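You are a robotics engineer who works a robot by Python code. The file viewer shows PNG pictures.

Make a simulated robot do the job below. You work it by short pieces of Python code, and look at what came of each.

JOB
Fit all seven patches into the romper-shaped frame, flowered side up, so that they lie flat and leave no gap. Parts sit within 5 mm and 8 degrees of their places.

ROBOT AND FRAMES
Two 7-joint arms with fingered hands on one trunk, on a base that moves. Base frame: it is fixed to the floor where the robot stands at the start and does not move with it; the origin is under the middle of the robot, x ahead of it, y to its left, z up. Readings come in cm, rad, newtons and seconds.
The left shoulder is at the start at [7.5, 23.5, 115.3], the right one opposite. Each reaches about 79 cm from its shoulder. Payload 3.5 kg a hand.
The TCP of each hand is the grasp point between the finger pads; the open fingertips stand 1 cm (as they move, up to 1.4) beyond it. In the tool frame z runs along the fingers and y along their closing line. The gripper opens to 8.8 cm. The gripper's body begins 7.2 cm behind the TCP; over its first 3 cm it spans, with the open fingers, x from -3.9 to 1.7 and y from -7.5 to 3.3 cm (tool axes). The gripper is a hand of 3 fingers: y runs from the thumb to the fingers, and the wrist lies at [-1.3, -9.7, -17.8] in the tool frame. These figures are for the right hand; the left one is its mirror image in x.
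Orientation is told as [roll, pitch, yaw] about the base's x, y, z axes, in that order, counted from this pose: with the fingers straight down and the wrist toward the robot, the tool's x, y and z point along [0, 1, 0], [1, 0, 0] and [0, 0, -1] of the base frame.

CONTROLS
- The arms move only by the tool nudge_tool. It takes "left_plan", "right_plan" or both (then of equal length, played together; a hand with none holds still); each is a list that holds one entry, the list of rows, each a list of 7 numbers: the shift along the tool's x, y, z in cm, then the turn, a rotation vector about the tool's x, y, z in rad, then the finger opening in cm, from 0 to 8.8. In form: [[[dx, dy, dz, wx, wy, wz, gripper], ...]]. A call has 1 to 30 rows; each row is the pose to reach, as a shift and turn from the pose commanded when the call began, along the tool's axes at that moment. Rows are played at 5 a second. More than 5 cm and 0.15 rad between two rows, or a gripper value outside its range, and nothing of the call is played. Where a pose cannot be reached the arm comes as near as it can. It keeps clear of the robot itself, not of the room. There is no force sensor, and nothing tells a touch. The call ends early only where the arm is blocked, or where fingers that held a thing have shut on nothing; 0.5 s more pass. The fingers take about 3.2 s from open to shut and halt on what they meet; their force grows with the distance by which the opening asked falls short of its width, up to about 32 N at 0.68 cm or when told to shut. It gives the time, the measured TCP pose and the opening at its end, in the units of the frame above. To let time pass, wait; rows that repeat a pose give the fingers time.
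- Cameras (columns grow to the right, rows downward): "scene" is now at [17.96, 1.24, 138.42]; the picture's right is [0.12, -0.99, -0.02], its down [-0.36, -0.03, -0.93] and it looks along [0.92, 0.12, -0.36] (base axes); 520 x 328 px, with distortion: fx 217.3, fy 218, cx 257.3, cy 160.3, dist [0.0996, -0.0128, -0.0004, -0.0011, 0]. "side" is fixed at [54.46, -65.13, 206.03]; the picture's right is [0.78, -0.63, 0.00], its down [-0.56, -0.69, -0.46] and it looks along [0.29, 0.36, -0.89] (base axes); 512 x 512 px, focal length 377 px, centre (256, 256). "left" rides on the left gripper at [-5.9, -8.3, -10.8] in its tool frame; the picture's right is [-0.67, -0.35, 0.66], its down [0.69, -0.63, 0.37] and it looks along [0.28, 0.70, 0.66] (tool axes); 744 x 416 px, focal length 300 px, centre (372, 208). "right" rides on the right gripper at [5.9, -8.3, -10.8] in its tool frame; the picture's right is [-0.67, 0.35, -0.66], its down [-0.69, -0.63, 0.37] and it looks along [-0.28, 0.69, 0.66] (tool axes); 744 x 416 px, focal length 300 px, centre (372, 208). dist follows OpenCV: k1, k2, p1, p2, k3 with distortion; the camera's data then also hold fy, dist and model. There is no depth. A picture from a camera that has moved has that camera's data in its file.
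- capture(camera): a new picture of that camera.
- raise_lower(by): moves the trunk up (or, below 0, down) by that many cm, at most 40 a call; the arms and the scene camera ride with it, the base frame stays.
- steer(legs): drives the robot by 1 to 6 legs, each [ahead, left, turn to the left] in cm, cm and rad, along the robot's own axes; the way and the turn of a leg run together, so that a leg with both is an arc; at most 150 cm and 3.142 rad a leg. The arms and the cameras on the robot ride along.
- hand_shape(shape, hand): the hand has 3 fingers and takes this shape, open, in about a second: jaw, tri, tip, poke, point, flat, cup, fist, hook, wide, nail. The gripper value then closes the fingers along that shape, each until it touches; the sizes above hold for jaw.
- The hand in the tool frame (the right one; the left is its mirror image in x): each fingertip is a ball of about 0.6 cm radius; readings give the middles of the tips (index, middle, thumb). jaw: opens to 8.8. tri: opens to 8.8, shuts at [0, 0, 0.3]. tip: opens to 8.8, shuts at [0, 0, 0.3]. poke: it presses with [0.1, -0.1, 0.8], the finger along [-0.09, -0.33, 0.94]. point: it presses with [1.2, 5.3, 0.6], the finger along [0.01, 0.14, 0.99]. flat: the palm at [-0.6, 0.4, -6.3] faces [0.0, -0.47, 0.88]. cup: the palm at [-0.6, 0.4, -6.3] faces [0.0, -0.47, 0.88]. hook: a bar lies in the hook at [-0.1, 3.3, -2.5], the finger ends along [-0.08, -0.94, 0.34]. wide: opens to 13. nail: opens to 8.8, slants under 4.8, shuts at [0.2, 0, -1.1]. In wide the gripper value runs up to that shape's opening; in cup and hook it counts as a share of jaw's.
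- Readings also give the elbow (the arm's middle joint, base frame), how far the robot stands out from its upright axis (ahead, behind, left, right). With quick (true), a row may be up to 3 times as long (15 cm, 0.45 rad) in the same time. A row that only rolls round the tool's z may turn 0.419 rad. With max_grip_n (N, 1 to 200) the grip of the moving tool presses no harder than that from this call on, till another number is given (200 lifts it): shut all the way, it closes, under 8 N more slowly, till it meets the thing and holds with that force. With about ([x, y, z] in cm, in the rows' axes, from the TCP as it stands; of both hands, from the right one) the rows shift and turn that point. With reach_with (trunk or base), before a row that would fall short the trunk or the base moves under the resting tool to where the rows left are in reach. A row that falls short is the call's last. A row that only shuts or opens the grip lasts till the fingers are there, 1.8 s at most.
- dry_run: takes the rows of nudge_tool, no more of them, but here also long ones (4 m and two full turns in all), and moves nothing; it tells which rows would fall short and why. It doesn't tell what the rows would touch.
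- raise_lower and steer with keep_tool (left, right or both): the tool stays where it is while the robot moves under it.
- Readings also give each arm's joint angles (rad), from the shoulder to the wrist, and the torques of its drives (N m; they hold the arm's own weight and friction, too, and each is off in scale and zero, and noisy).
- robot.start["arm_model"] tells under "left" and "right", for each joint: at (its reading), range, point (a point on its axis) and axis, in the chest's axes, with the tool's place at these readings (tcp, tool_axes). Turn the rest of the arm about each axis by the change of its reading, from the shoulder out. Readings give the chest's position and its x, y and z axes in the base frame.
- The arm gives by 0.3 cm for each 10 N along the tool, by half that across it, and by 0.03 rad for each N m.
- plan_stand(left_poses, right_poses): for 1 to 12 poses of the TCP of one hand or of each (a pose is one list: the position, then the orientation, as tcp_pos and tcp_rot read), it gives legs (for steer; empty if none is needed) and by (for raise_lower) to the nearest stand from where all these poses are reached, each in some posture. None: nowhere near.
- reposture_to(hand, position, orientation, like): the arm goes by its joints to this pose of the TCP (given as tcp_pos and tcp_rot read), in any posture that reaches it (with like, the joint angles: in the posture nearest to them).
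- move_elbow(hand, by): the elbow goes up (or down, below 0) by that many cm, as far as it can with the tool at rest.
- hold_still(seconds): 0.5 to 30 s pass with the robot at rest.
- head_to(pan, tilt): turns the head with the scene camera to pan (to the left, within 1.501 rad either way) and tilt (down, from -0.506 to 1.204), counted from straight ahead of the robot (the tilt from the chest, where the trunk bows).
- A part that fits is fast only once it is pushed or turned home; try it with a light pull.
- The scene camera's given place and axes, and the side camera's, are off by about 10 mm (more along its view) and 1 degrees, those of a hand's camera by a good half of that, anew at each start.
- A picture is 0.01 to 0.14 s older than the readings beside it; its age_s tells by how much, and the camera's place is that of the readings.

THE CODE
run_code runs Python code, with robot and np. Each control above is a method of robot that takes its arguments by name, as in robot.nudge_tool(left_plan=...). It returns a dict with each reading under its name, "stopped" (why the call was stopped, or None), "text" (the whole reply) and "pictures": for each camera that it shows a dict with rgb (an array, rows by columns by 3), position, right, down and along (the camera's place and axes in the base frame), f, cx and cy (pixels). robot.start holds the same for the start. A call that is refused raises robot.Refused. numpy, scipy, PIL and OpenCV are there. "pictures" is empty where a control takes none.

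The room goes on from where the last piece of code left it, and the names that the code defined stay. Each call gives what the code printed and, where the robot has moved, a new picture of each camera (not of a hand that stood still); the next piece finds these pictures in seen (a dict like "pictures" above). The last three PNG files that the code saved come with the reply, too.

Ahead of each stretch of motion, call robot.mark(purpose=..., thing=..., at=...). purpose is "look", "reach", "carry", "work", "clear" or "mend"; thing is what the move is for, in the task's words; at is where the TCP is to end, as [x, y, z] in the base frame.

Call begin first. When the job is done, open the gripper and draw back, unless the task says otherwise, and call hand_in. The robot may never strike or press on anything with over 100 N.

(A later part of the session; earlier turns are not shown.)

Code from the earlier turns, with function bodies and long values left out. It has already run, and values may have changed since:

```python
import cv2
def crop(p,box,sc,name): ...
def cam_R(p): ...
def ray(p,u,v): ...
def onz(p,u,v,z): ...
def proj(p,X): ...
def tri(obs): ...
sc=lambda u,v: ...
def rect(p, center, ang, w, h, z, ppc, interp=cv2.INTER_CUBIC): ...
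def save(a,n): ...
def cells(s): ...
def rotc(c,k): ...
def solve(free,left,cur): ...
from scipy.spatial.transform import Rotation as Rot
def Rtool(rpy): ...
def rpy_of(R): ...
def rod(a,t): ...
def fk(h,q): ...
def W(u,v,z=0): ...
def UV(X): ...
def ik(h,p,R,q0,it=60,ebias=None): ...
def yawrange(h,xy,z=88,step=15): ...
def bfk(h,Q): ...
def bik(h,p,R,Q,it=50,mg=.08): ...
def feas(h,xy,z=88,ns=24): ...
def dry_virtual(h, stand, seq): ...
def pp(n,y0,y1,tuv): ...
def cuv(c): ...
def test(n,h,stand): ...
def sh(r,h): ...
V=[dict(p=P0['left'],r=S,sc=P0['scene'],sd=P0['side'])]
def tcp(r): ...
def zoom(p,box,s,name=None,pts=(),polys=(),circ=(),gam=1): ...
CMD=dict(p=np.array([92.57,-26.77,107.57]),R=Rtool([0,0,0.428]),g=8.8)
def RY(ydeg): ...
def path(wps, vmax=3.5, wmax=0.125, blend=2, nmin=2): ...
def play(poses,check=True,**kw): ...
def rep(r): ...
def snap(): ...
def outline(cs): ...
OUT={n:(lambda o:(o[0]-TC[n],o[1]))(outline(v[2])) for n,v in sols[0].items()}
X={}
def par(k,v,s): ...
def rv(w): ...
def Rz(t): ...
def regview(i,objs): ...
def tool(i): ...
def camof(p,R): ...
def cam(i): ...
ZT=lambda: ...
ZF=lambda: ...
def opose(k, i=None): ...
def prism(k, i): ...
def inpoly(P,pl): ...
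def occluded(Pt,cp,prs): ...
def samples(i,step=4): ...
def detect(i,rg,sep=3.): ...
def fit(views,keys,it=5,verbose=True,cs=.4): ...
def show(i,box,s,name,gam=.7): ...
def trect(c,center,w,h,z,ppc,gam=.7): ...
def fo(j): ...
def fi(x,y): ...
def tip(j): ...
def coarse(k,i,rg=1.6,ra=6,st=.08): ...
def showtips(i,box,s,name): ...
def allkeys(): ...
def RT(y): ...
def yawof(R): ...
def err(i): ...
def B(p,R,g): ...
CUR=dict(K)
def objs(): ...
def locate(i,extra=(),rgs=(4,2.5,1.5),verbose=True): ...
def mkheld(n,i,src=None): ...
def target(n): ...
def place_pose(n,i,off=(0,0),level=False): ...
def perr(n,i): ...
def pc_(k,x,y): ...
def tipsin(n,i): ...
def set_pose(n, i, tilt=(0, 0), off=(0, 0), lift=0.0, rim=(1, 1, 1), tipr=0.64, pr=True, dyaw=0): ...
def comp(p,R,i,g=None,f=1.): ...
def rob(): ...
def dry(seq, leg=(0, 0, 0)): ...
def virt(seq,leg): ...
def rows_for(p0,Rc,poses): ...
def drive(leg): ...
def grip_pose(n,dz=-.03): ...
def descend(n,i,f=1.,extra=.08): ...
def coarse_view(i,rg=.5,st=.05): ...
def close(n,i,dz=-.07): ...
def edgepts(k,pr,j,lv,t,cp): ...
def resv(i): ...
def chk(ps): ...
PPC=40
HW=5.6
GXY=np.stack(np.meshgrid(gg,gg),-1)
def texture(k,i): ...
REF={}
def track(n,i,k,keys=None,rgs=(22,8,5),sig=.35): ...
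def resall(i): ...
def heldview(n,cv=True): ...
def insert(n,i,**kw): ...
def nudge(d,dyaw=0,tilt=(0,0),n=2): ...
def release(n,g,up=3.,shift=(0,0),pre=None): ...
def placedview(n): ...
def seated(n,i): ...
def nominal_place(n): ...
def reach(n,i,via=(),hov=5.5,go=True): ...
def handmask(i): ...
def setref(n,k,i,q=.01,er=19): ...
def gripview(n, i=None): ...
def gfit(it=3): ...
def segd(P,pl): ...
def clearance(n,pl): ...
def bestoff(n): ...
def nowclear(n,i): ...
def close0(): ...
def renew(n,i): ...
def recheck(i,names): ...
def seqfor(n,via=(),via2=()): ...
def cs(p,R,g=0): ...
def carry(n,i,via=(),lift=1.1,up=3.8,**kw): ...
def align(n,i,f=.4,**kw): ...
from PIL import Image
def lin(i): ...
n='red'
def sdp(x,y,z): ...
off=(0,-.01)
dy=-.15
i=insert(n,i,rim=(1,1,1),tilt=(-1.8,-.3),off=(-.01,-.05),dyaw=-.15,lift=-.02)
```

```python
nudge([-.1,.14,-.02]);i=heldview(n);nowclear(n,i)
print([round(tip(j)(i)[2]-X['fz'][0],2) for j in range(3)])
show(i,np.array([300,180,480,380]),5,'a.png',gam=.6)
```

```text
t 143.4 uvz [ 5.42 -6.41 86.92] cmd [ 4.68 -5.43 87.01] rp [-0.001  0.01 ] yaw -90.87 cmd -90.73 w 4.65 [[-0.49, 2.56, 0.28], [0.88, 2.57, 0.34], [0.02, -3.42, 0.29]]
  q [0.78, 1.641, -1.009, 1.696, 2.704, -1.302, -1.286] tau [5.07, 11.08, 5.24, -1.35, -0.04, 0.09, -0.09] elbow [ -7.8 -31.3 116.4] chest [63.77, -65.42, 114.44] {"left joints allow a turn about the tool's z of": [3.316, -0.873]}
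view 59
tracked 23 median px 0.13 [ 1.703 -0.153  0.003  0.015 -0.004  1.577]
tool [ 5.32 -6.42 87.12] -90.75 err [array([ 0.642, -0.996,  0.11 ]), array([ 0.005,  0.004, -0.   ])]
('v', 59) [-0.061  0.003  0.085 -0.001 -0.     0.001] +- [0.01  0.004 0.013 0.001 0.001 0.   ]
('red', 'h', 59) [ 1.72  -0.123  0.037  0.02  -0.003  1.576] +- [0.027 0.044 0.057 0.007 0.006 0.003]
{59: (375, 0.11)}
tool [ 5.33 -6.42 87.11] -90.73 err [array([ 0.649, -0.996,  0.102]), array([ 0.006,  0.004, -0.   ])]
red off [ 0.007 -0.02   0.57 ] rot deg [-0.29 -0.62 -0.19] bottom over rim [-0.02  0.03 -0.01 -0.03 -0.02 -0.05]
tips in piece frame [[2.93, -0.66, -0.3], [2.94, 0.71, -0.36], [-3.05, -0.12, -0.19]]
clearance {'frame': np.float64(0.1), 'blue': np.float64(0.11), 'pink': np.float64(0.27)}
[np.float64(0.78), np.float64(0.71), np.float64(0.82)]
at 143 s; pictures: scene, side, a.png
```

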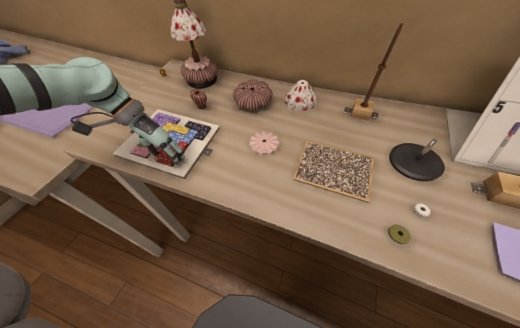

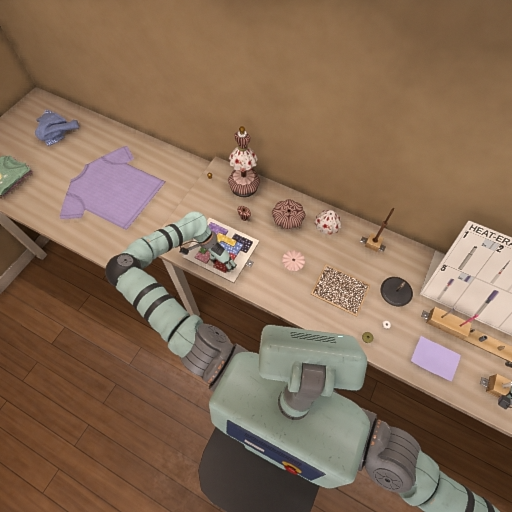

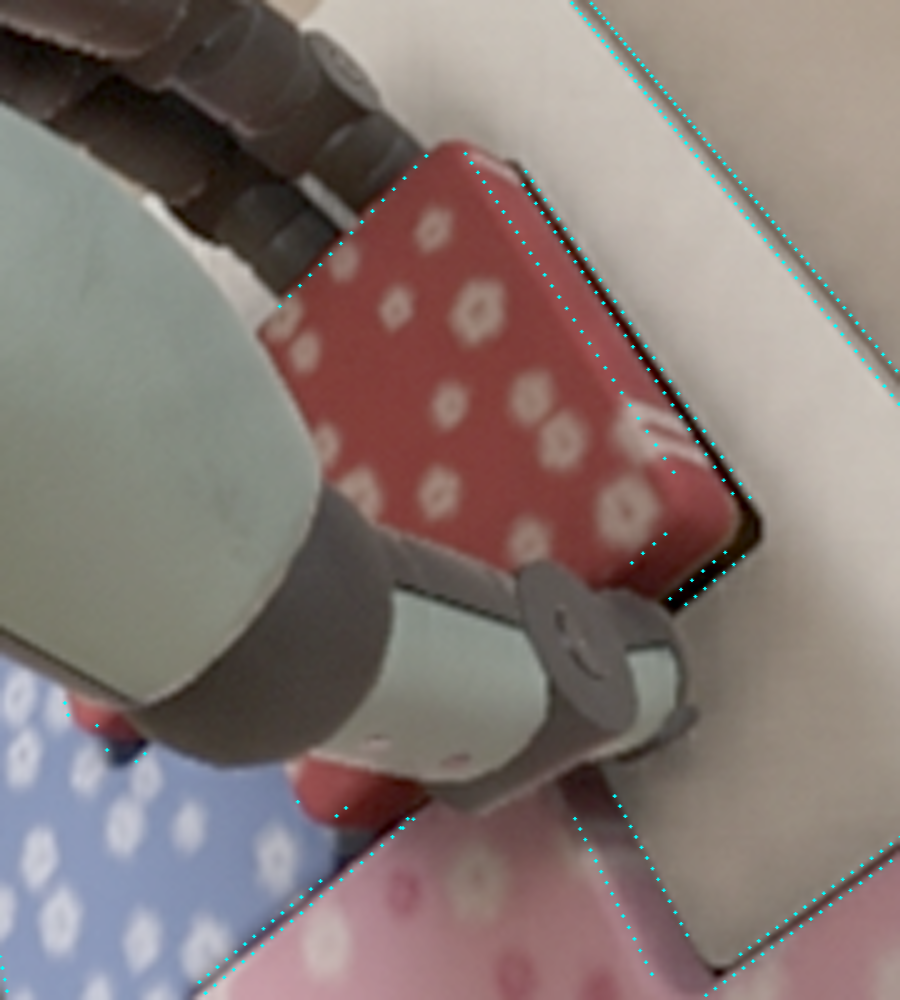

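```python
print(X['gap'],X['pitch']);print(prism('in',0)[0].round(2).tolist());print(prism(CUR[n],i)[1].round(2))
print([tip(j)(i).round(2) for j in range(3)])
im=trect(cam(i),(4.5,-5.5),9,9,X['fz'][0],110,gam=.6);save(im,'a.png')
```

```text
[0.09444826] [2.59817899]
[[-8.02, 7.63, 86.03], [-0.14, 7.6, 86.03], [-0.15, 5.0, 86.03], [2.37, 4.99, 86.03], [2.38, 7.58, 86.03], [10.26, 7.55, 86.03], [10.23, 2.27, 86.03], [7.63, 2.28, 86.03], [7.59, -8.11, 86.03], [2.3, -8.09, 86.03], [2.32, -5.49, 86.03], [-0.2, -5.48, 86.03], [-0.21, -8.08, 86.03], [-5.49, -8.05, 86.03], [-5.44, 2.34, 86.03], [-8.04, 2.35, 86.03]]
[[ 2.45 -7.97 86.01]
 [ 7.46 -8.01 86.06]
 [ 7.52 -0.4  86.02]
 [ 5.11 -0.39 86.  ]
 [ 5.09 -2.98 86.01]
 [ 2.49 -2.96 85.98]]
[array([ 7.88, -6.95, 86.81]), array([ 7.91, -5.58, 86.75]), array([ 1.91, -6.36, 86.85])]
at 143 s; pictures: a.png
```

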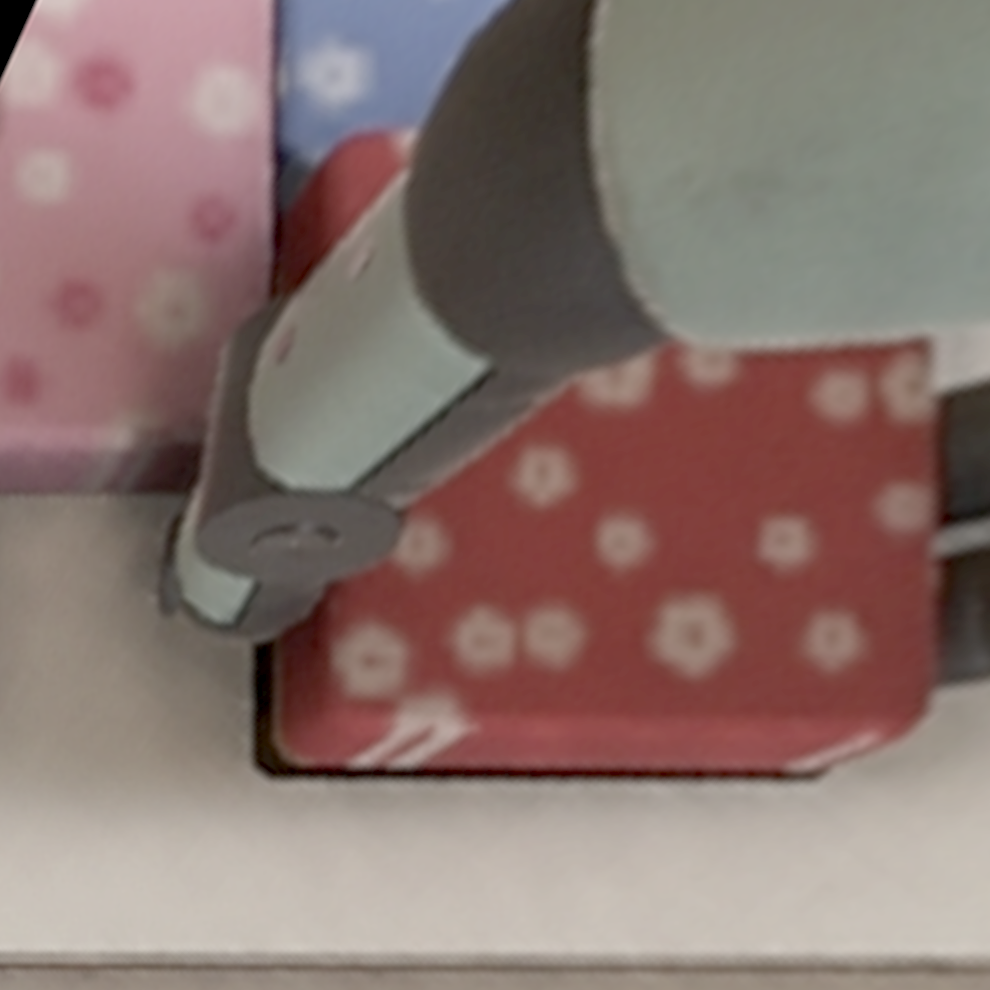

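```python
nudge([-.04,.03,.03],tilt=(-2.3,0));i=heldview(n);nowclear(n,i)
print([round(tip(j)(i)[2]-X['fz'][0],2) for j in range(3)])
im=trect(cam(i),(4.5,-4.5),9,11,X['fz'][0],90,gam=.6);save(im,'a.png')
```

```text
t 144.2 uvz [ 5.26 -6.22 87.09] cmd [ 4.64 -5.4  87.04] rp [-0.045  0.007] yaw -90.99 cmd -90.74 w 4.7 [[-0.49, 2.56, 0.28], [0.94, 2.5, 0.31], [-0.05, -3.35, 0.36]]
  q [0.846, 1.62, -1.079, 1.656, 2.733, -1.354, -1.258] tau [4.08, 10.57, 4.51, -0.58, -0.07, -0.3, -0.04] elbow [ -7.6 -30.3 116.7] chest [63.74, -65.29, 114.57] {"left joints allow a turn about the tool's z of": [3.316, -0.873]}
view 60
tracked 20 median px 0.18 [ 1.688 -0.173  0.004  0.02   0.009  1.594]
tool [ 5.22 -6.29 87.15] -91.05 err [array([ 0.578, -0.896,  0.112]), array([ 0.002,  0.001, -0.005])]
('v', 60) [-0.027  0.025  0.029 -0.001 -0.    -0.   ] +- [0.009 0.005 0.012 0.001 0.001 0.001]
('red', 'h', 60) [ 1.634 -0.254 -0.096  0.009  0.002  1.594] +- [0.023 0.04  0.056 0.008 0.006 0.003]
{60: (346, 0.18)}
tool [ 5.22 -6.29 87.15] -91.04 err [array([ 0.578, -0.896,  0.113]), array([ 0.003,  0.001, -0.005])]
red off [-0.227  0.03   0.674] rot deg [-2.47 -0.13  0.57] bottom over rim [ 0.23  0.24 -0.09 -0.09  0.02  0.01]
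tips in piece frame [[3.02, -0.63, -0.4], [2.99, 0.8, -0.43], [-2.88, -0.05, -0.42]]
clearance {'frame': np.float64(-0.08), 'blue': np.float64(0.04), 'pink': np.float64(0.01)}
[np.float64(0.85), np.float64(0.75), np.float64(0.78)]
at 144 s; pictures: scene, side, a.png
```

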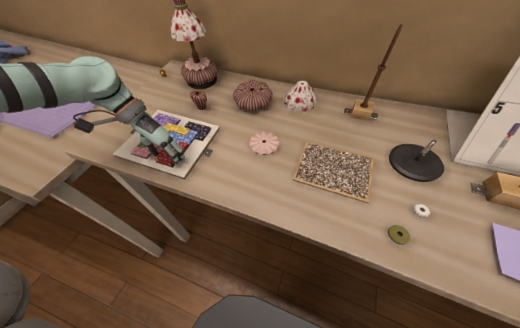

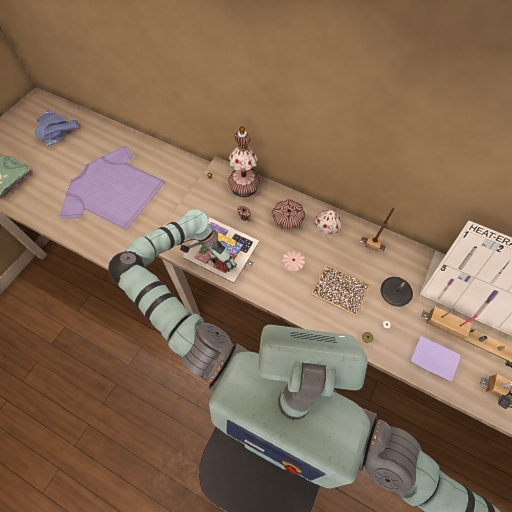

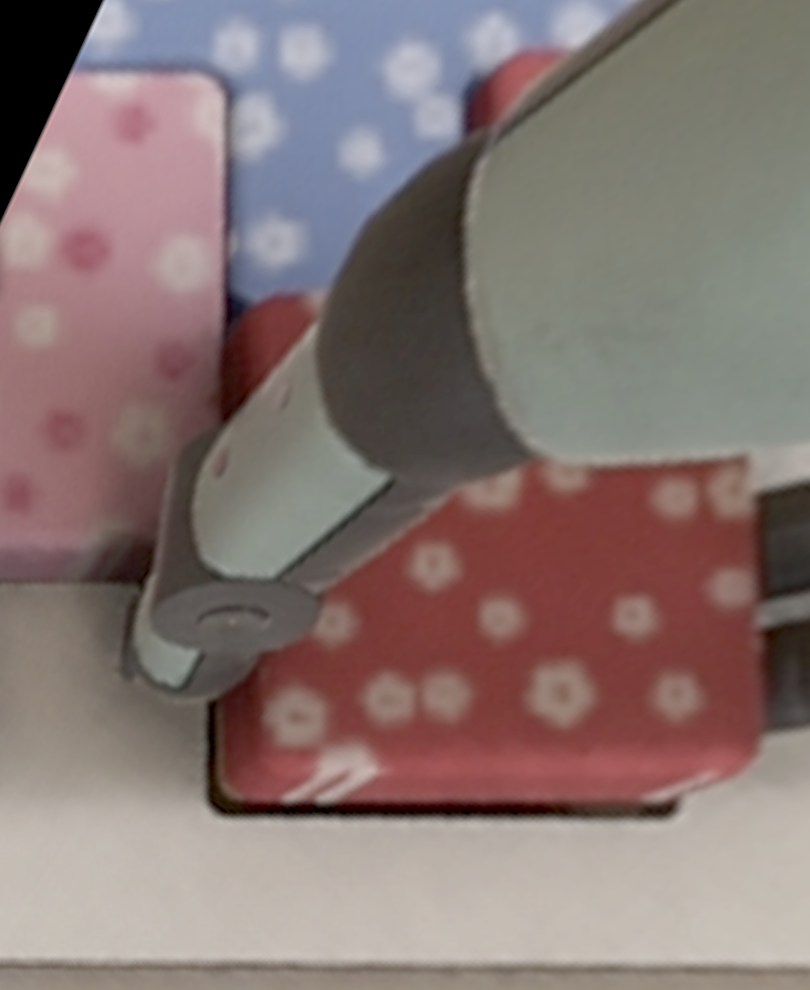

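```python
release(n,6.8);i=placedview(n)
show(i,np.array([300,170,540,416]),4,'a.png',gam=.6)
```

```text
t 146.4 uvz [ 5.13 -6.29 89.98] cmd [ 4.64 -5.4  90.04] rp [0.003 0.009] yaw -90.47 cmd -90.74 w 6.99 [[-0.51, 4.0, 0.33], [0.94, 3.96, 0.35], [-0.04, -4.01, 0.27]]
  q [0.85, 1.696, -1.04, 1.724, 2.754, -1.332, -1.26] tau [5.13, 11.17, 6.0, -0.67, 0.36, 0.07, -0.06] elbow [ -7.7 -31.8 118.6] chest [63.72, -65.18, 114.57] {"left joints allow a turn about the tool's z of": [3.316, -0.873]}
view 61
tool [ 5.26 -6.3  90.  ] -90.52 err [array([ 0.617, -0.897, -0.04 ]), array([0.003, 0.008, 0.004])]
tracked 23 median px 0.11 [ 5.095 -4.704 86.48   0.007 -0.01   0.007]
('v', 61) [ 0.018  0.014  0.057 -0.001  0.     0.   ] +- [0.009 0.005 0.014 0.001 0.001 0.001]
('red', 'x', 61) [ 5.071 -4.719 86.533  0.014 -0.001  0.009] +- [0.049 0.028 0.087 0.009 0.011 0.003]
{61: (334, 0.14)}
tool [ 5.26 -6.3  90.  ] -90.51 err [array([ 0.616, -0.898, -0.041]), array([0.003, 0.008, 0.004])]
red off [-0.15  -0.036  0.029] rot deg [ 0.81 -0.06  0.77] bottom over rim [-0.6  -0.59 -0.49 -0.49 -0.53 -0.53]
at 146 s; pictures: scene, left, side, a.png
```

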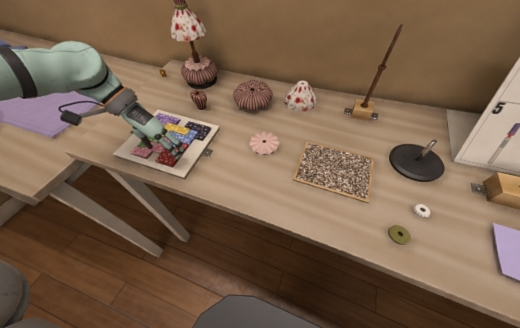

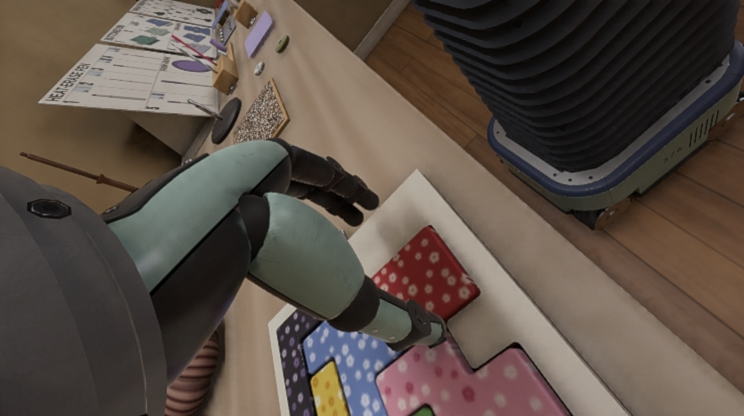

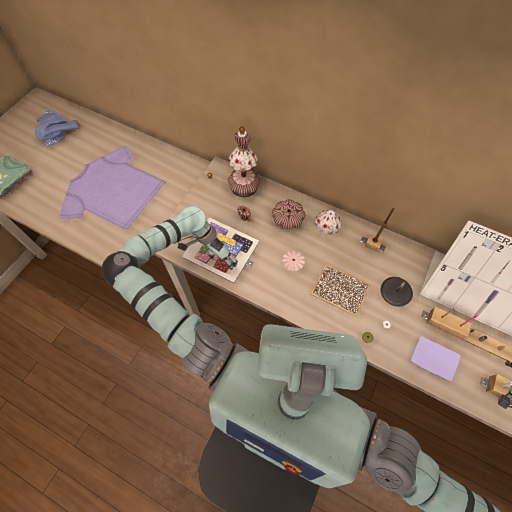

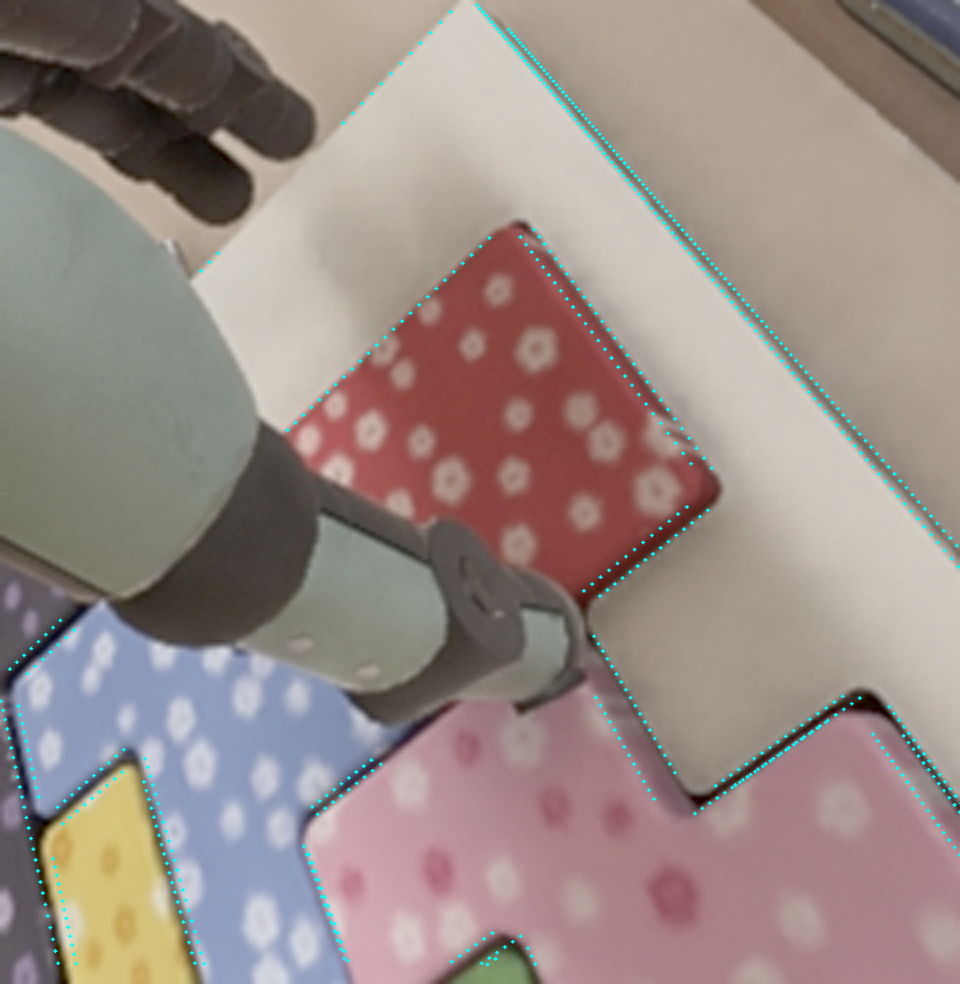

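```python
seated(n,i);gfit()
import copy
def flat(n,views):
    k0=CUR[n];p,R=opose(k0);k=(n,'x',999);par(k,[*p,0,0,X[k0][2]],[.5,.5,.5,.1,.1,.1]);data=[]
    rf=REF[n]
    for it,rg in enumerate((12,5)):
        data=[]
        for j in views:
            old=V[j]['objs'];V[j]['objs']=[k if o[0]==n else o for o in old]
            try:im,ok=texture(k,j)
            finally:V[j]['objs']=old
            p,R=opose(k);c=cam(j)
            for x,y in rf['f']:
                if min(x,y)-14-rg<0 or not ok[y-12:y+13,x-12:x+13].all():continue
                s=cv2.matchTemplate(im[y-14-rg:y+15+rg,x-14-rg:x+15+rg],rf['im'][y-14:y+15,x-14:x+15],cv2.TM_CCOEFF_NORMED)
                b,a=np.unravel_index(s.argmax(),s.shape)
                if s[b,a]<.8 or min(a,b)==0 or a==s.shape[1]-1 or b==s.shape[0]-1:continue
                pk_=lambda l,m,r:.5*(l-r)/(l-2*m+r)
                q=np.array([x+a-rg+pk_(*s[b,a-1:a+2]),y+b-rg+pk_(*s[b-1:b+2,a])])/PPC-HW
                data.append((j,np.array([x,y])/PPC-HW,proj(c,p+R[:,:2]@q)))
        from scipy.optimize import least_squares
        cams={j:cam(j) for j in views}
        def res(x):
            X[k][:]=x;p,R=opose(k);return np.concatenate([proj(cams[j],p+R[:,:2]@a)-u for j,a,u in data])
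        r=least_squares(res,X[k].copy(),loss='soft_l1',f_scale=.4,x_scale=[.1,.1,.1,.01,.01,.01]);X[k][:]=r.x
    p,R=opose(k);pt,Rt=target(n)
    print(n,{j:sum(d[0]==j for d in data) for j in views},'res',np.median(np.abs(r.fun)).round(2),'off',(p-pt).round(3),'rot',np.degrees(Rot.from_matrix(R@Rt.T).as_rotvec()).round(2),'top over rim',(prism(k,0)[0][:,2]-X['fz']).round(2))
    del X[k]
flat('purple',[49,50,52,53,54,55])
flat('navy',[52,53,56,57,58,59,60,61])
flat('yellow',[52,56,57,58,59,61])
flat('blue',[45,50,52,56,57,58,59,61])
flat('pink',[41,43,45,50,52,56,58,61])
```

```text
tracked 23 median px 0.15 [ 5.07  -4.717  0.008]
tool [ 5.26 -6.3  90.  ] -90.5 err [array([ 0.617, -0.897, -0.044]), array([0.003, 0.008, 0.004])]
red off [-0.144 -0.036  0.   ] rot deg [0.   0.   0.63] bottom over rim [-0.58 -0.58 -0.58 -0.58 -0.58 -0.58]
red [-0.147 -0.043] 0.65
purple [-0.058  0.108] -0.02
green [-0.096  0.021] -0.3
yellow [-0.156 -0.092] -0.24
navy [0.062 0.109] 0.12
blue [-0.098 -0.081] -0.35
pink [-0.043  0.031] -0.15
purple {49: 5, 50: 5, 52: 5, 53: 19, 54: 15, 55: 16} res 0.25 off [0.027 0.142 0.015] rot [4.42 1.39 0.17] top over rim [0.36 0.23 0.43 0.37 0.56 0.74]
navy {52: 19, 53: 0, 56: 14, 57: 14, 58: 13, 59: 14, 60: 14, 61: 16} res 0.13 off [0.134 0.163 0.118] rot [-0.54  0.16  0.49] top over rim [0.61 0.6  0.62 0.61 0.57 0.59]
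yellow {52: 7, 56: 6, 57: 6, 58: 4, 59: 6, 61: 5} res 0.46 off [-0.153  0.015  0.117] rot [ 1.61  0.65 -1.39] top over rim [0.54 0.51 0.59 0.52 0.59 0.68]
blue {45: 15, 50: 2, 52: 0, 56: 11, 57: 11, 58: 11, 59: 12, 61: 9} res 0.12 off [-0.037 -0.126  0.108] rot [-0.31  0.21 -0.13] top over rim [0.61 0.6  0.61 0.6  0.59 0.58 0.55 0.56 0.57 0.59]
pink {41: 1, 43: 1, 45: 2, 50: 0, 52: 0, 56: 5, 58: 4, 61: 7} res 0.42 off [-0.119  0.039  0.082] rot [-0.6  -0.3  -0.18] top over rim [0.57 0.6  0.57 0.58 0.53 0.52 0.54 0.53 0.56 0.54]
at 146 s; pictures: none, as the robot has not moved
```

```python
zt=ZF()+X['h'][0];print(zt,REF['purple']['i'],REF['purple']['k'])
for j in range(len(V)):
    if 'tp' in V[j]:
        t=tool(j);print(j,t[0].round(1),round(np.degrees(yawof(t[1]))),[o for o in V[j]['objs'] if o[0]=='purple'],proj(cam(j),np.array([-4.6,5.2,zt])).round())
ims=[np.asarray(trect(cam(j),(-4,5),11,8,zt,60,gam=.8)) for j in (52,53,54,55,45,49)]
save(np.vstack([np.hstack(ims[0:2]),np.hstack(ims[2:4]),np.hstack(ims[4:6])]),'a.png')
```

```text
86.50643282385143 3 ('purple', 't', 0)
0 [-40.4 -29.3 107.5] -23 [('purple', 't', 0)] [432.  28.]
1 [ 21.4  -1.7 107.5] 1 [('purple', 't', 0)] [334. 370.]
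2 [ -5.   -1.1 100. ] -20 [('purple', 't', 0)] [436. 253.]
3 [-15.7   4.8  93.3] -31 [('purple', 't', 0)] [502. 128.]
4 [-17.5   5.4  86.1] -30 [('purple', 't', 0)] [478.  26.]
5 [-17.5   5.4  86.2] -30 [('purple', 't', 0)] [479.  27.]
6 [-5.4  3.6 88.4] 90 [('purple', 'x', 6)] [436. 255.]
7 [-6.2  3.  87.1] 105 [('purple', 'x', 6)] [438. 267.]
8 [-6.2  3.  87. ] 105 [('purple', 'h', 8)] [436. 267.]
9 [-5.2  3.8 87.2] 90 [('purple', 'h', 9)] [419. 249.]
10 [-5.2  3.9 86.8] 90 [('purple', 'h', 10)] [413. 248.]
11 [-5.2  3.8 89.8] 90 [('purple', 'f', 11)] [445. 261.]
12 [71.  -0.5 93. ] 39 [('purple', 'f', 11)] [162. 247.]
13 [69.7 -0.3 86. ] 40 [('purple', 'f', 11)] [129. 233.]
14 [69.8 -0.6 86. ] 40 [('purple', 'f', 11)] [128. 234.]
15 [69.5 -0.7 87.6] 40 [('purple', 'f', 11)] [137. 236.]
16 [30.2 -4.4 89.9] -90 [('purple', 'f', 11)] [ -386. -2542.]
17 [ 1.2 -2.3 89.8] -90 [('purple', 'f', 11)] [370. 446.]
18 [ 1.2 -1.9 87.3] -89 [('purple', 'f', 11)] [336. 452.]
19 [ 1.1 -1.8 86.6] -89 [('purple', 'f', 11)] [322. 450.]
20 [ 1.  -1.8 86.6] -90 [('purple', 'f', 11)] [326. 450.]
21 [ 0.9 -1.9 89.6] -89 [('purple', 'f', 11)] [370. 436.]
22 [22.5 -3.6 91.4] 11 [('purple', 'f', 11)] [221. 316.]
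23 [22.4 -4.  86. ] 10 [('purple', 'f', 11)] [171. 307.]
24 [22.5 -4.  86. ] 11 [('purple', 'f', 11)] [170. 307.]
25 [-3.8  0.6 88.2] 91 [('purple', 'f', 11)] [462. 194.]
26 [-4.3  0.8 87.6] 91 [('purple', 'f', 11)] [460. 198.]
27 [-4.1  0.9 87.1] 90 [('purple', 'f', 11)] [450. 192.]
28 [-4.2  0.9 89.9] 90 [('purple', 'f', 11)] [476. 213.]
29 [39.4 -7.2 91.5] -85 [('purple', 'f', 11)] [  -56. -1853.]
30 [39.3 -7.2 86. ] -86 [('purple', 'f', 11)] [ 214. -984.]
31 [39.3 -7.2 86. ] -86 [('purple', 'f', 11)] [ 216. -972.]
32 [ 1.6  3.1 87.9] -1 [('purple', 'f', 11)] [322. 300.]
33 [ 1.7  3.7 87.8] -1 [('purple', 'f', 11)] [322. 310.]
34 [ 1.8  3.5 87. ] -2 [('purple', 'f', 11)] [312. 307.]
35 [ 1.4  3.4 87. ] -2 [('purple', 'f', 11)] [316. 301.]
36 [ 1.5  3.5 89.9] -2 [('purple', 'f', 36)] [347. 309.]
37 [52.2 19.5 91.6] 1 [('purple', 'f', 36)] [ 33. 809.]
38 [52.  19.7 86. ] 1 [('purple', 'f', 36)] [-63. 882.]
39 [52.2 19.8 86. ] 1 [('purple', 'f', 36)] [-64. 884.]
40 [52.2 20.  86. ] 1 [('purple', 'f', 36)] [-66. 890.]
41 [ 6.4  2.1 88.1] -1 [('purple', 'f', 36)] [280. 330.]
42 [ 6.4  2.2 87.7] -2 [('purple', 'f', 36)] [276. 334.]
43 [ 6.5  2.5 87. ] -2 [('purple', 'f', 36)] [265. 338.]
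44 [ 6.4  2.5 86.6] -1 [('purple', 'f', 36)] [261. 333.]
45 [ 6.4  2.3 89.4] -1 [('purple', 'f', 45)] [296. 334.]
46 [47.3 -7.7 91.2] -90 [('purple', 'f', 45)] [  67. -801.]
47 [47.6 -7.4 86. ] -91 [('purple', 'f', 45)] [ 196. -511.]
48 [47.6 -7.3 85.9] -91 [('purple', 'f', 45)] [ 200. -505.]
49 [ 6.4  6.2 88.1] 89 [('purple', 'f', 45)] [336. 168.]
50 [ 6.4  6.2 87.3] 89 [('purple', 'f', 45)] [328. 163.]
51 [ 6.3  6.3 87.1] 89 [('purple', 'f', 45)] [325. 163.]
52 [ 6.4  6.1 90.1] 89 [('purple', 'f', 45)] [353. 176.]
53 [-9.4 14.4 90.4] -18 [('purple', 'f', 45)] [680. 301.]
54 [-9.6 14.6 86. ] -18 [('purple', 'f', 45)] [699. 270.]
55 [-9.4 14.4 86. ] -18 [('purple', 'f', 45)] [689. 274.]
56 [ 5.3 -6.4 88.1] -91 [('purple', 'f', 45)] [317. 622.]
57 [ 5.4 -6.3 87.7] -91 [('purple', 'f', 45)] [314. 627.]
58 [ 5.4 -6.5 87.1] -91 [('purple', 'f', 45)] [299. 634.]
59 [ 5.4 -6.4 87.1] -91 [('purple', 'f', 45)] [300. 632.]
60 [ 5.2 -6.3 87.1] -91 [('purple', 'f', 45)] [291. 636.]
61 [ 5.3 -6.3 90. ] -90 [('purple', 'f', 45)] [352. 589.]
at 146 s; pictures: a.png
```

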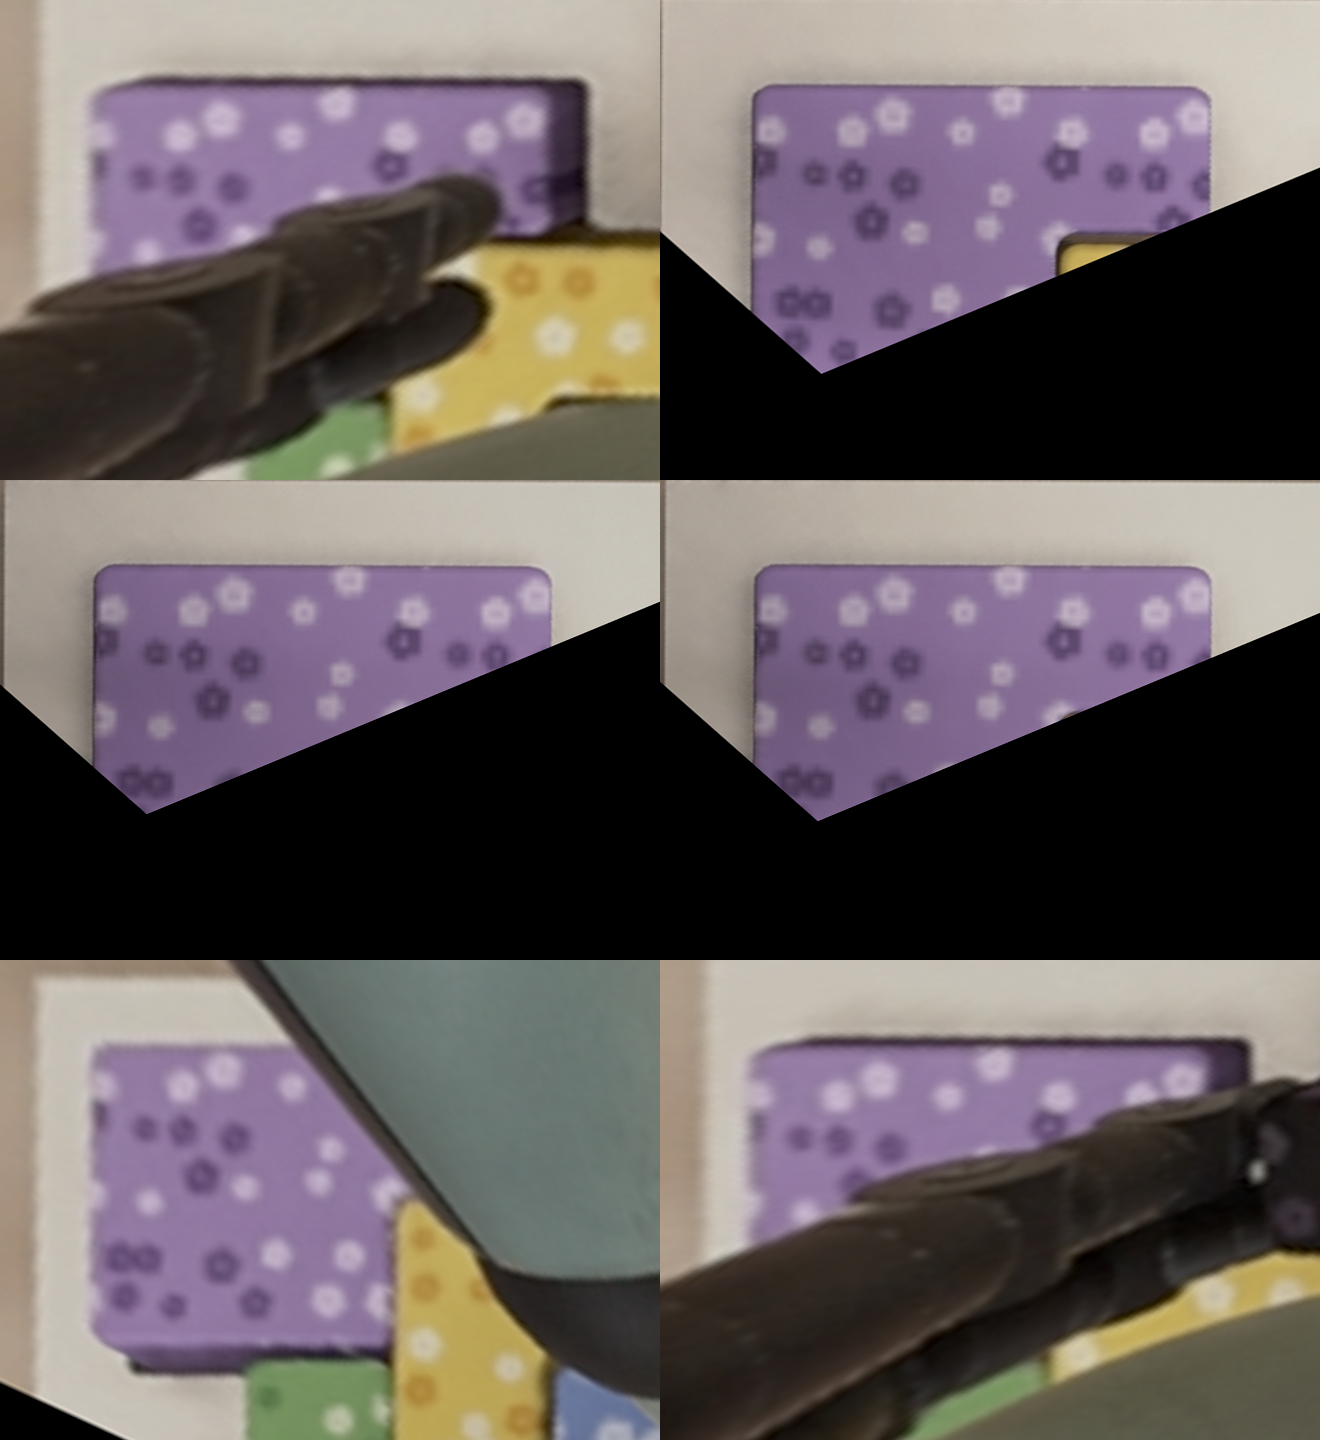

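```python
def stereo(n,a,b,rg=14):
    k=CUR[n];T=[]
    for j in (a,b):
        old=V[j]['objs'];V[j]['objs']=[k if o[0]==n else o for o in old]
        try:T.append(texture(k,j))
        finally:V[j]['objs']=old
    (ia,oa),(ib,ob)=T;ins=inpoly(GXY,OUT[n][0]*2.6-OUT[n][1]*.1).astype(np.uint8)
    m=cv2.erode(ins,np.ones((29,29),np.uint8))*cv2.erode(oa*ob,np.ones((25,25),np.uint8))
    d=np.abs(cv2.GaussianBlur(ia,(0,0),4)-cv2.GaussianBlur(ia,(0,0),8))*m;p,R=opose(k);out=[]
    ca,cb=[tool(j)[0]+tool(j)[1]@np.array([-5.9,-8.3,-10.8]) for j in (a,b)]
    for _ in range(30):
        y,x=np.unravel_index(d.argmax(),d.shape)
        if d[y,x]<.015:break
        cv2.circle(d,(int(x),int(y)),20,0,-1)
        s=cv2.matchTemplate(ib[y-13-rg:y+14+rg,x-13-rg:x+14+rg],ia[y-13:y+14,x-13:x+14],cv2.TM_CCOEFF_NORMED)
        bb,aa=np.unravel_index(s.argmax(),s.shape)
        if s[bb,aa]<.85 or min(aa,bb)==0 or aa==s.shape[1]-1 or bb==s.shape[0]-1:continue
        pk_=lambda l,m,r:.5*(l-r)/(l-2*m+r)
        q=np.array([x+aa-rg+pk_(*s[bb,aa-1:aa+2]),y+bb-rg+pk_(*s[bb-1:bb+2,aa])])/PPC-HW
        A_=p+R[:,:2]@(np.array([x,y])/PPC-HW);B_=p+R[:,:2]@q
        t=np.linalg.lstsq(np.c_[A_-ca,cb-B_],cb-ca,rcond=None)[0];out.append((ca+t[0]*(A_-ca)+cb+t[1]*(B_-cb))/2)
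    o=np.array(out)
    if len(o)<4:print(n,a,b,'few',len(o));return
    z=o[:,2]-X['fz'][0];g=np.abs(z-np.median(z))<.25;c=np.linalg.lstsq(np.c_[np.ones(g.sum()),o[g,:2]-o[g,:2].mean(0)],z[g],rcond=None)[0]
    print(n,a,b,'n',g.sum(),'of',len(o),'top over rim %.2f sd %.2f'%(c[0],z[g].std()),'slope deg',np.degrees(c[1:]).round(1),'span',np.ptp(o[g,:2],axis=0).round(1))
for a in [('purple',53,45),('purple',53,52),('purple',53,28),('green',28,45),('green',28,36),('yellow',52,61),('yellow',36,45),('blue',45,61),('navy',52,61),('pink',45,61),('pink',28,61)]:stereo(*a)
cs_=np.array([[-8,7.6,86.5],[10.2,7.6,86.5],[7.6,-8,86.5],[-5.5,-8,86.5]])
for t,y in [((-6,-16,104),-60),((-8,-12,100),-45),((-12,-12,100),-30),((-5,-18,102),-20),((-5,-20,102),0),((-10,-18,102),-10)]:
    Rr=RT(np.radians(y));c=np.array(t)+Rr@[-5.9,-8.3,-10.8];d=(cs_-c)@Rr
    print(t,y,[(int(372+300*(q@[-.67,-.35,.66])/(q@[.28,.7,.66])),int(208+300*(q@[.69,-.63,.37])/(q@[.28,.7,.66]))) for q in d])
```

```text
purple 53 45 n 23 of 23 top over rim 0.59 sd 0.01 slope deg [ 0.1 -0.2] span [4.  3.2]
purple 53 52 n 19 of 19 top over rim 0.60 sd 0.01 slope deg [ 0.  -0.5] span [6.6 1.1]
purple 53 28 n 25 of 25 top over rim 0.55 sd 0.02 slope deg [-0.1 -0.1] span [6.8 3.3]
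green 28 45 n 9 of 9 top over rim 0.56 sd 0.03 slope deg [1.4 0.3] span [4.1 2.5]
green 28 36 n 13 of 13 top over rim 0.51 sd 0.04 slope deg [1.7 0.5] span [4.1 4.2]
yellow 52 61 n 6 of 6 top over rim 0.58 sd 0.01 slope deg [-0.6 -0.2] span [1.7 1. ]
yellow 36 45 n 10 of 10 top over rim 0.58 sd 0.04 slope deg [ 0.3 -0.5] span [6.7 4.1]
blue 45 61 n 16 of 16 top over rim 0.57 sd 0.02 slope deg [-0.2 -0.1] span [6.1 5.3]
navy 52 61 n 27 of 27 top over rim 0.59 sd 0.01 slope deg [-0.  -0.3] span [5.9 1.5]
pink 45 61 n 8 of 8 top over rim 0.53 sd 0.02 slope deg [-0.5 -0.8] span [1.6 1.5]
pink 28 61 n 23 of 23 top over rim 0.56 sd 0.02 slope deg [ 0.9 -0.5] span [3.7 6.8]
(-6, -16, 104) -60 [(325, 343), (337, 217), (422, 203), (427, 315)]
(-8, -12, 100) -45 [(331, 278), (366, 149), (467, 144), (448, 270)]
(-12, -12, 100) -30 [(358, 209), (413, 86), (524, 94), (474, 220)]
(-5, -18, 102) -20 [(335, 221), (399, 114), (478, 153), (415, 258)]
(-5, -20, 102) 0 [(364, 163), (454, 62), (520, 130), (425, 220)]
(-10, -18, 102) -10 [(371, 167), (451, 58), (539, 103), (453, 208)]
at 146 s; pictures: none, as the robot has not moved
```

```python
t=np.array([-7.,-19,102]);Rr=RT(np.radians(-8))
ps=path([B(UV(CMD['p'])+[-.8,-1,3],RT(np.radians(-84)),7.2),cs(t,Rr,8.8)],vmax=3.5,blend=3);s=chk(ps);print(len(ps),s)
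if s=='ok':
    robot.mark(purpose='clear',thing='romper-shaped frame',at=[float(x) for x in W(*t)])
    play(ps);snap();i=len(V)-1;regview(i,objs());coarse_view(i,.4);locate(i,list(CUR.values()),rgs=(3,2,1.5),verbose=False)
    for m in CUR:print(m,(X[CUR[m]][:2]-target(m)[0][:2]).round(2),np.degrees(X[CUR[m]][2]-X['F'][2]).round(1))
    for a in [('red',i,61),('green',i,45),('green',i,28),('pink',i,61),('blue',i,61),('navy',i,52),('yellow',i,52),('purple',i,53)]:stereo(*a)
    save(trect(cam(i),(1.1,-.2),24,21,X['fz'][0]+.58,45,gam=.8),'a.png')
    save(np.hstack([np.asarray(V[0]['sd']['rgb']),np.asarray(V[i]['sd']['rgb'])]),'b.png')
```

```text
13 row 12, 13 (row 12: joint 2 at its end (1 is at the shoulder); short by 0.6 cm and 0.035 r
at 146 s; pictures: scene, side
```

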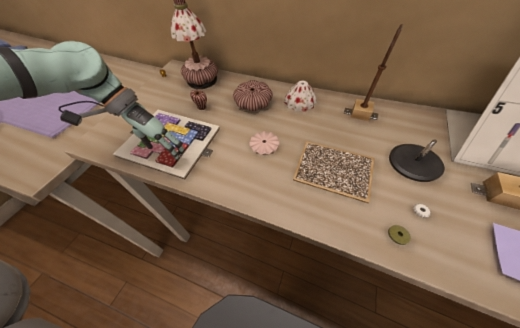

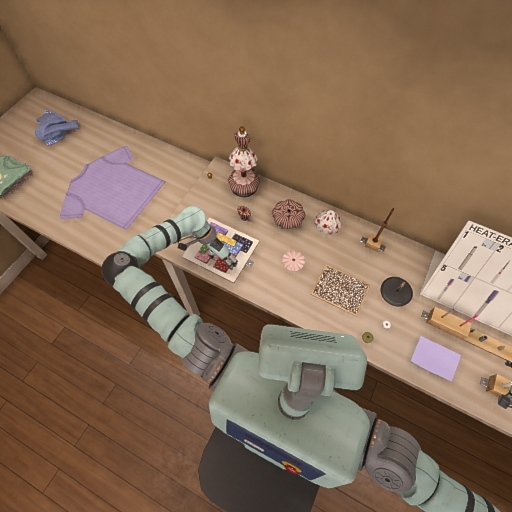

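```python
for t,y in [((-9,-14,102),-15),((-12,-12,102),-20),((-12,-14,102),-15),((-8,-15,102),-5),((-5,-16,102),5),((-14,-12,102),-25),((-10,-12,103),-15),((-12,-10,103),-25)]:
    Rr=RT(np.radians(y));c=np.array(t)+Rr@[-5.9,-8.3,-10.8];d=(cs_-c)@Rr
    ps=path([B(UV(CMD['p'])+[-1,-.4,3],RT(np.radians(-84)),7.2),cs(np.array(t,float),Rr,8.8)],vmax=3.5,blend=3)
    print(t,y,chk(ps),[(int(372+300*(q@[-.67,-.35,.66])/(q@[.28,.7,.66])),int(208+300*(q@[.69,-.63,.37])/(q@[.28,.7,.66]))) for q in d])
```

```text
(-9, -14, 102) -15 ok [(372, 196), (449, 80), (551, 124), (469, 239)]
(-12, -12, 102) -20 ok [(384, 193), (455, 72), (572, 100), (497, 224)]
(-12, -14, 102) -15 ok [(384, 178), (462, 60), (571, 96), (487, 214)]
(-8, -15, 102) -5 ok [(381, 176), (476, 64), (571, 128), (466, 236)]
(-5, -16, 102) 5 ok [(383, 166), (492, 62), (568, 151), (449, 241)]
(-14, -12, 102) -25 ok [(383, 191), (444, 71), (560, 84), (499, 206)]
(-10, -12, 103) -15 ok [(388, 199), (468, 80), (582, 125), (496, 245)]
(-12, -10, 103) -25 ok [(390, 211), (453, 88), (576, 109), (514, 236)]
at 146 s; pictures: scene, side
```

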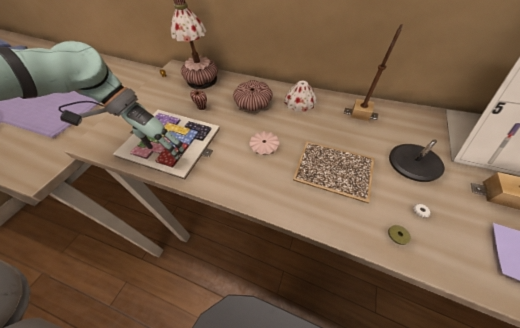

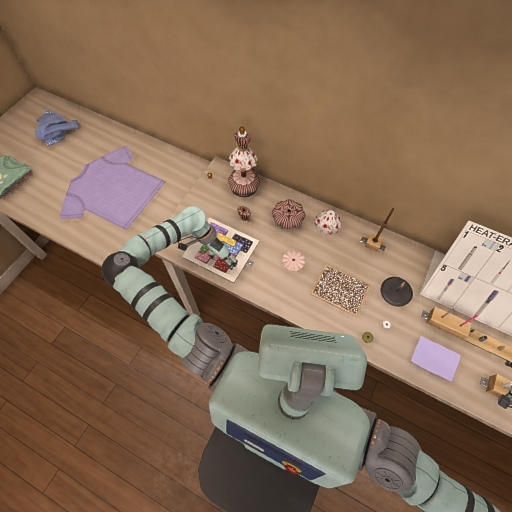

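```python
t=np.array([-10.,-12,103]);Rr=RT(np.radians(-15))
ps=path([B(UV(CMD['p'])+[-1,-.4,3],RT(np.radians(-84)),7.2),cs(t,Rr,8.8)],vmax=3.5,blend=3);s=chk(ps);print(len(ps),s)
if s=='ok':
    robot.mark(purpose='clear',thing='romper-shaped frame',at=[float(x) for x in W(*t)])
    play(ps);snap();i=len(V)-1;regview(i,objs());coarse_view(i,.4);locate(i,list(CUR.values()),rgs=(3,2,1.5),verbose=False)
    for m in CUR:print(m,(X[CUR[m]][:2]-target(m)[0][:2]).round(2),np.degrees(X[CUR[m]][2]-X['F'][2]).round(1))
    for a in [('red',i,61),('green',i,45),('green',i,28),('pink',i,61),('blue',i,61),('navy',i,52),('yellow',i,52),('purple',i,53)]:stereo(*a)
    save(trect(cam(i),(1.1,-.2),24,21,X['fz'][0]+.58,45,gam=.8),'a.png')
    save(np.hstack([np.asarray(Image.fromarray(np.asarray(V[j]['sd']['rgb'])).crop((0,70,512,450)).resize((1024,760),Image.BICUBIC)) for j in (0,i)]),'b.png')
```

```text
12 ok
t 149.2 uvz [-10.07 -12.1  103.14] cmd [-10.56 -11.14 103.  ] rp [ 0.004 -0.006] yaw -14.95 cmd -15.11 w 8.24 [[-0.52, 4.81, 0.31], [1.0, 4.99, 0.38], [0.02, -5.0, 0.08]]
  q [1.271, 2.344, -1.489, 1.868, 2.67, -0.869, -0.555] tau [0.95, 6.41, 6.17, -1.95, 0.19, 0.39, 0.0] elbow [ -3.8 -47.1 128.2] chest [63.63, -65.34, 114.53] {"left joints allow a turn about the tool's z of": [0.698, -0.698]}
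view 62
tool [-10.03 -12.05 103.09] -14.91 err [array([ 0.534, -0.908,  0.086]), array([0.006, 0.005, 0.004])]
red [-0.12 -0.06] 0.3
purple [-0.1   0.08] 0.0
green [-0.09  0.03] -0.0
yellow [-0.12  0.  ] 0.5
navy [-0.01  0.07] 0.3
blue [-0.12 -0.06] -2.3
pink [-0.08  0.04] 0.2
red 62 61 n 30 of 30 top over rim 0.59 sd 0.04 slope deg [ 0.1 -0.6] span [4.3 3.7]
green 62 45 n 15 of 15 top over rim 0.58 sd 0.03 slope deg [-0.4  0.5] span [4.1 2.6]
green 62 28 n 16 of 16 top over rim 0.45 sd 0.04 slope deg [ 0.9 -0.4] span [4.2 6.7]
pink 62 61 n 17 of 29 top over rim 0.60 sd 0.12 slope deg [ 2.8 -1.8] span [4.2 6.9]
blue 62 61 n 29 of 30 top over rim 0.60 sd 0.10 slope deg [ 0.8 -1.5] span [6.2 5.2]
navy 62 52 n 23 of 23 top over rim 0.59 sd 0.02 slope deg [0.2 0.2] span [5.8 1.7]
yellow 62 52 n 16 of 16 top over rim 0.59 sd 0.01 slope deg [-0.2 -0.2] span [4.5 1.4]
purple 62 53 n 28 of 28 top over rim 0.57 sd 0.02 slope deg [-0.   0.2] span [6.8 3.6]
at 149 s; pictures: scene, left, side, a.png
```

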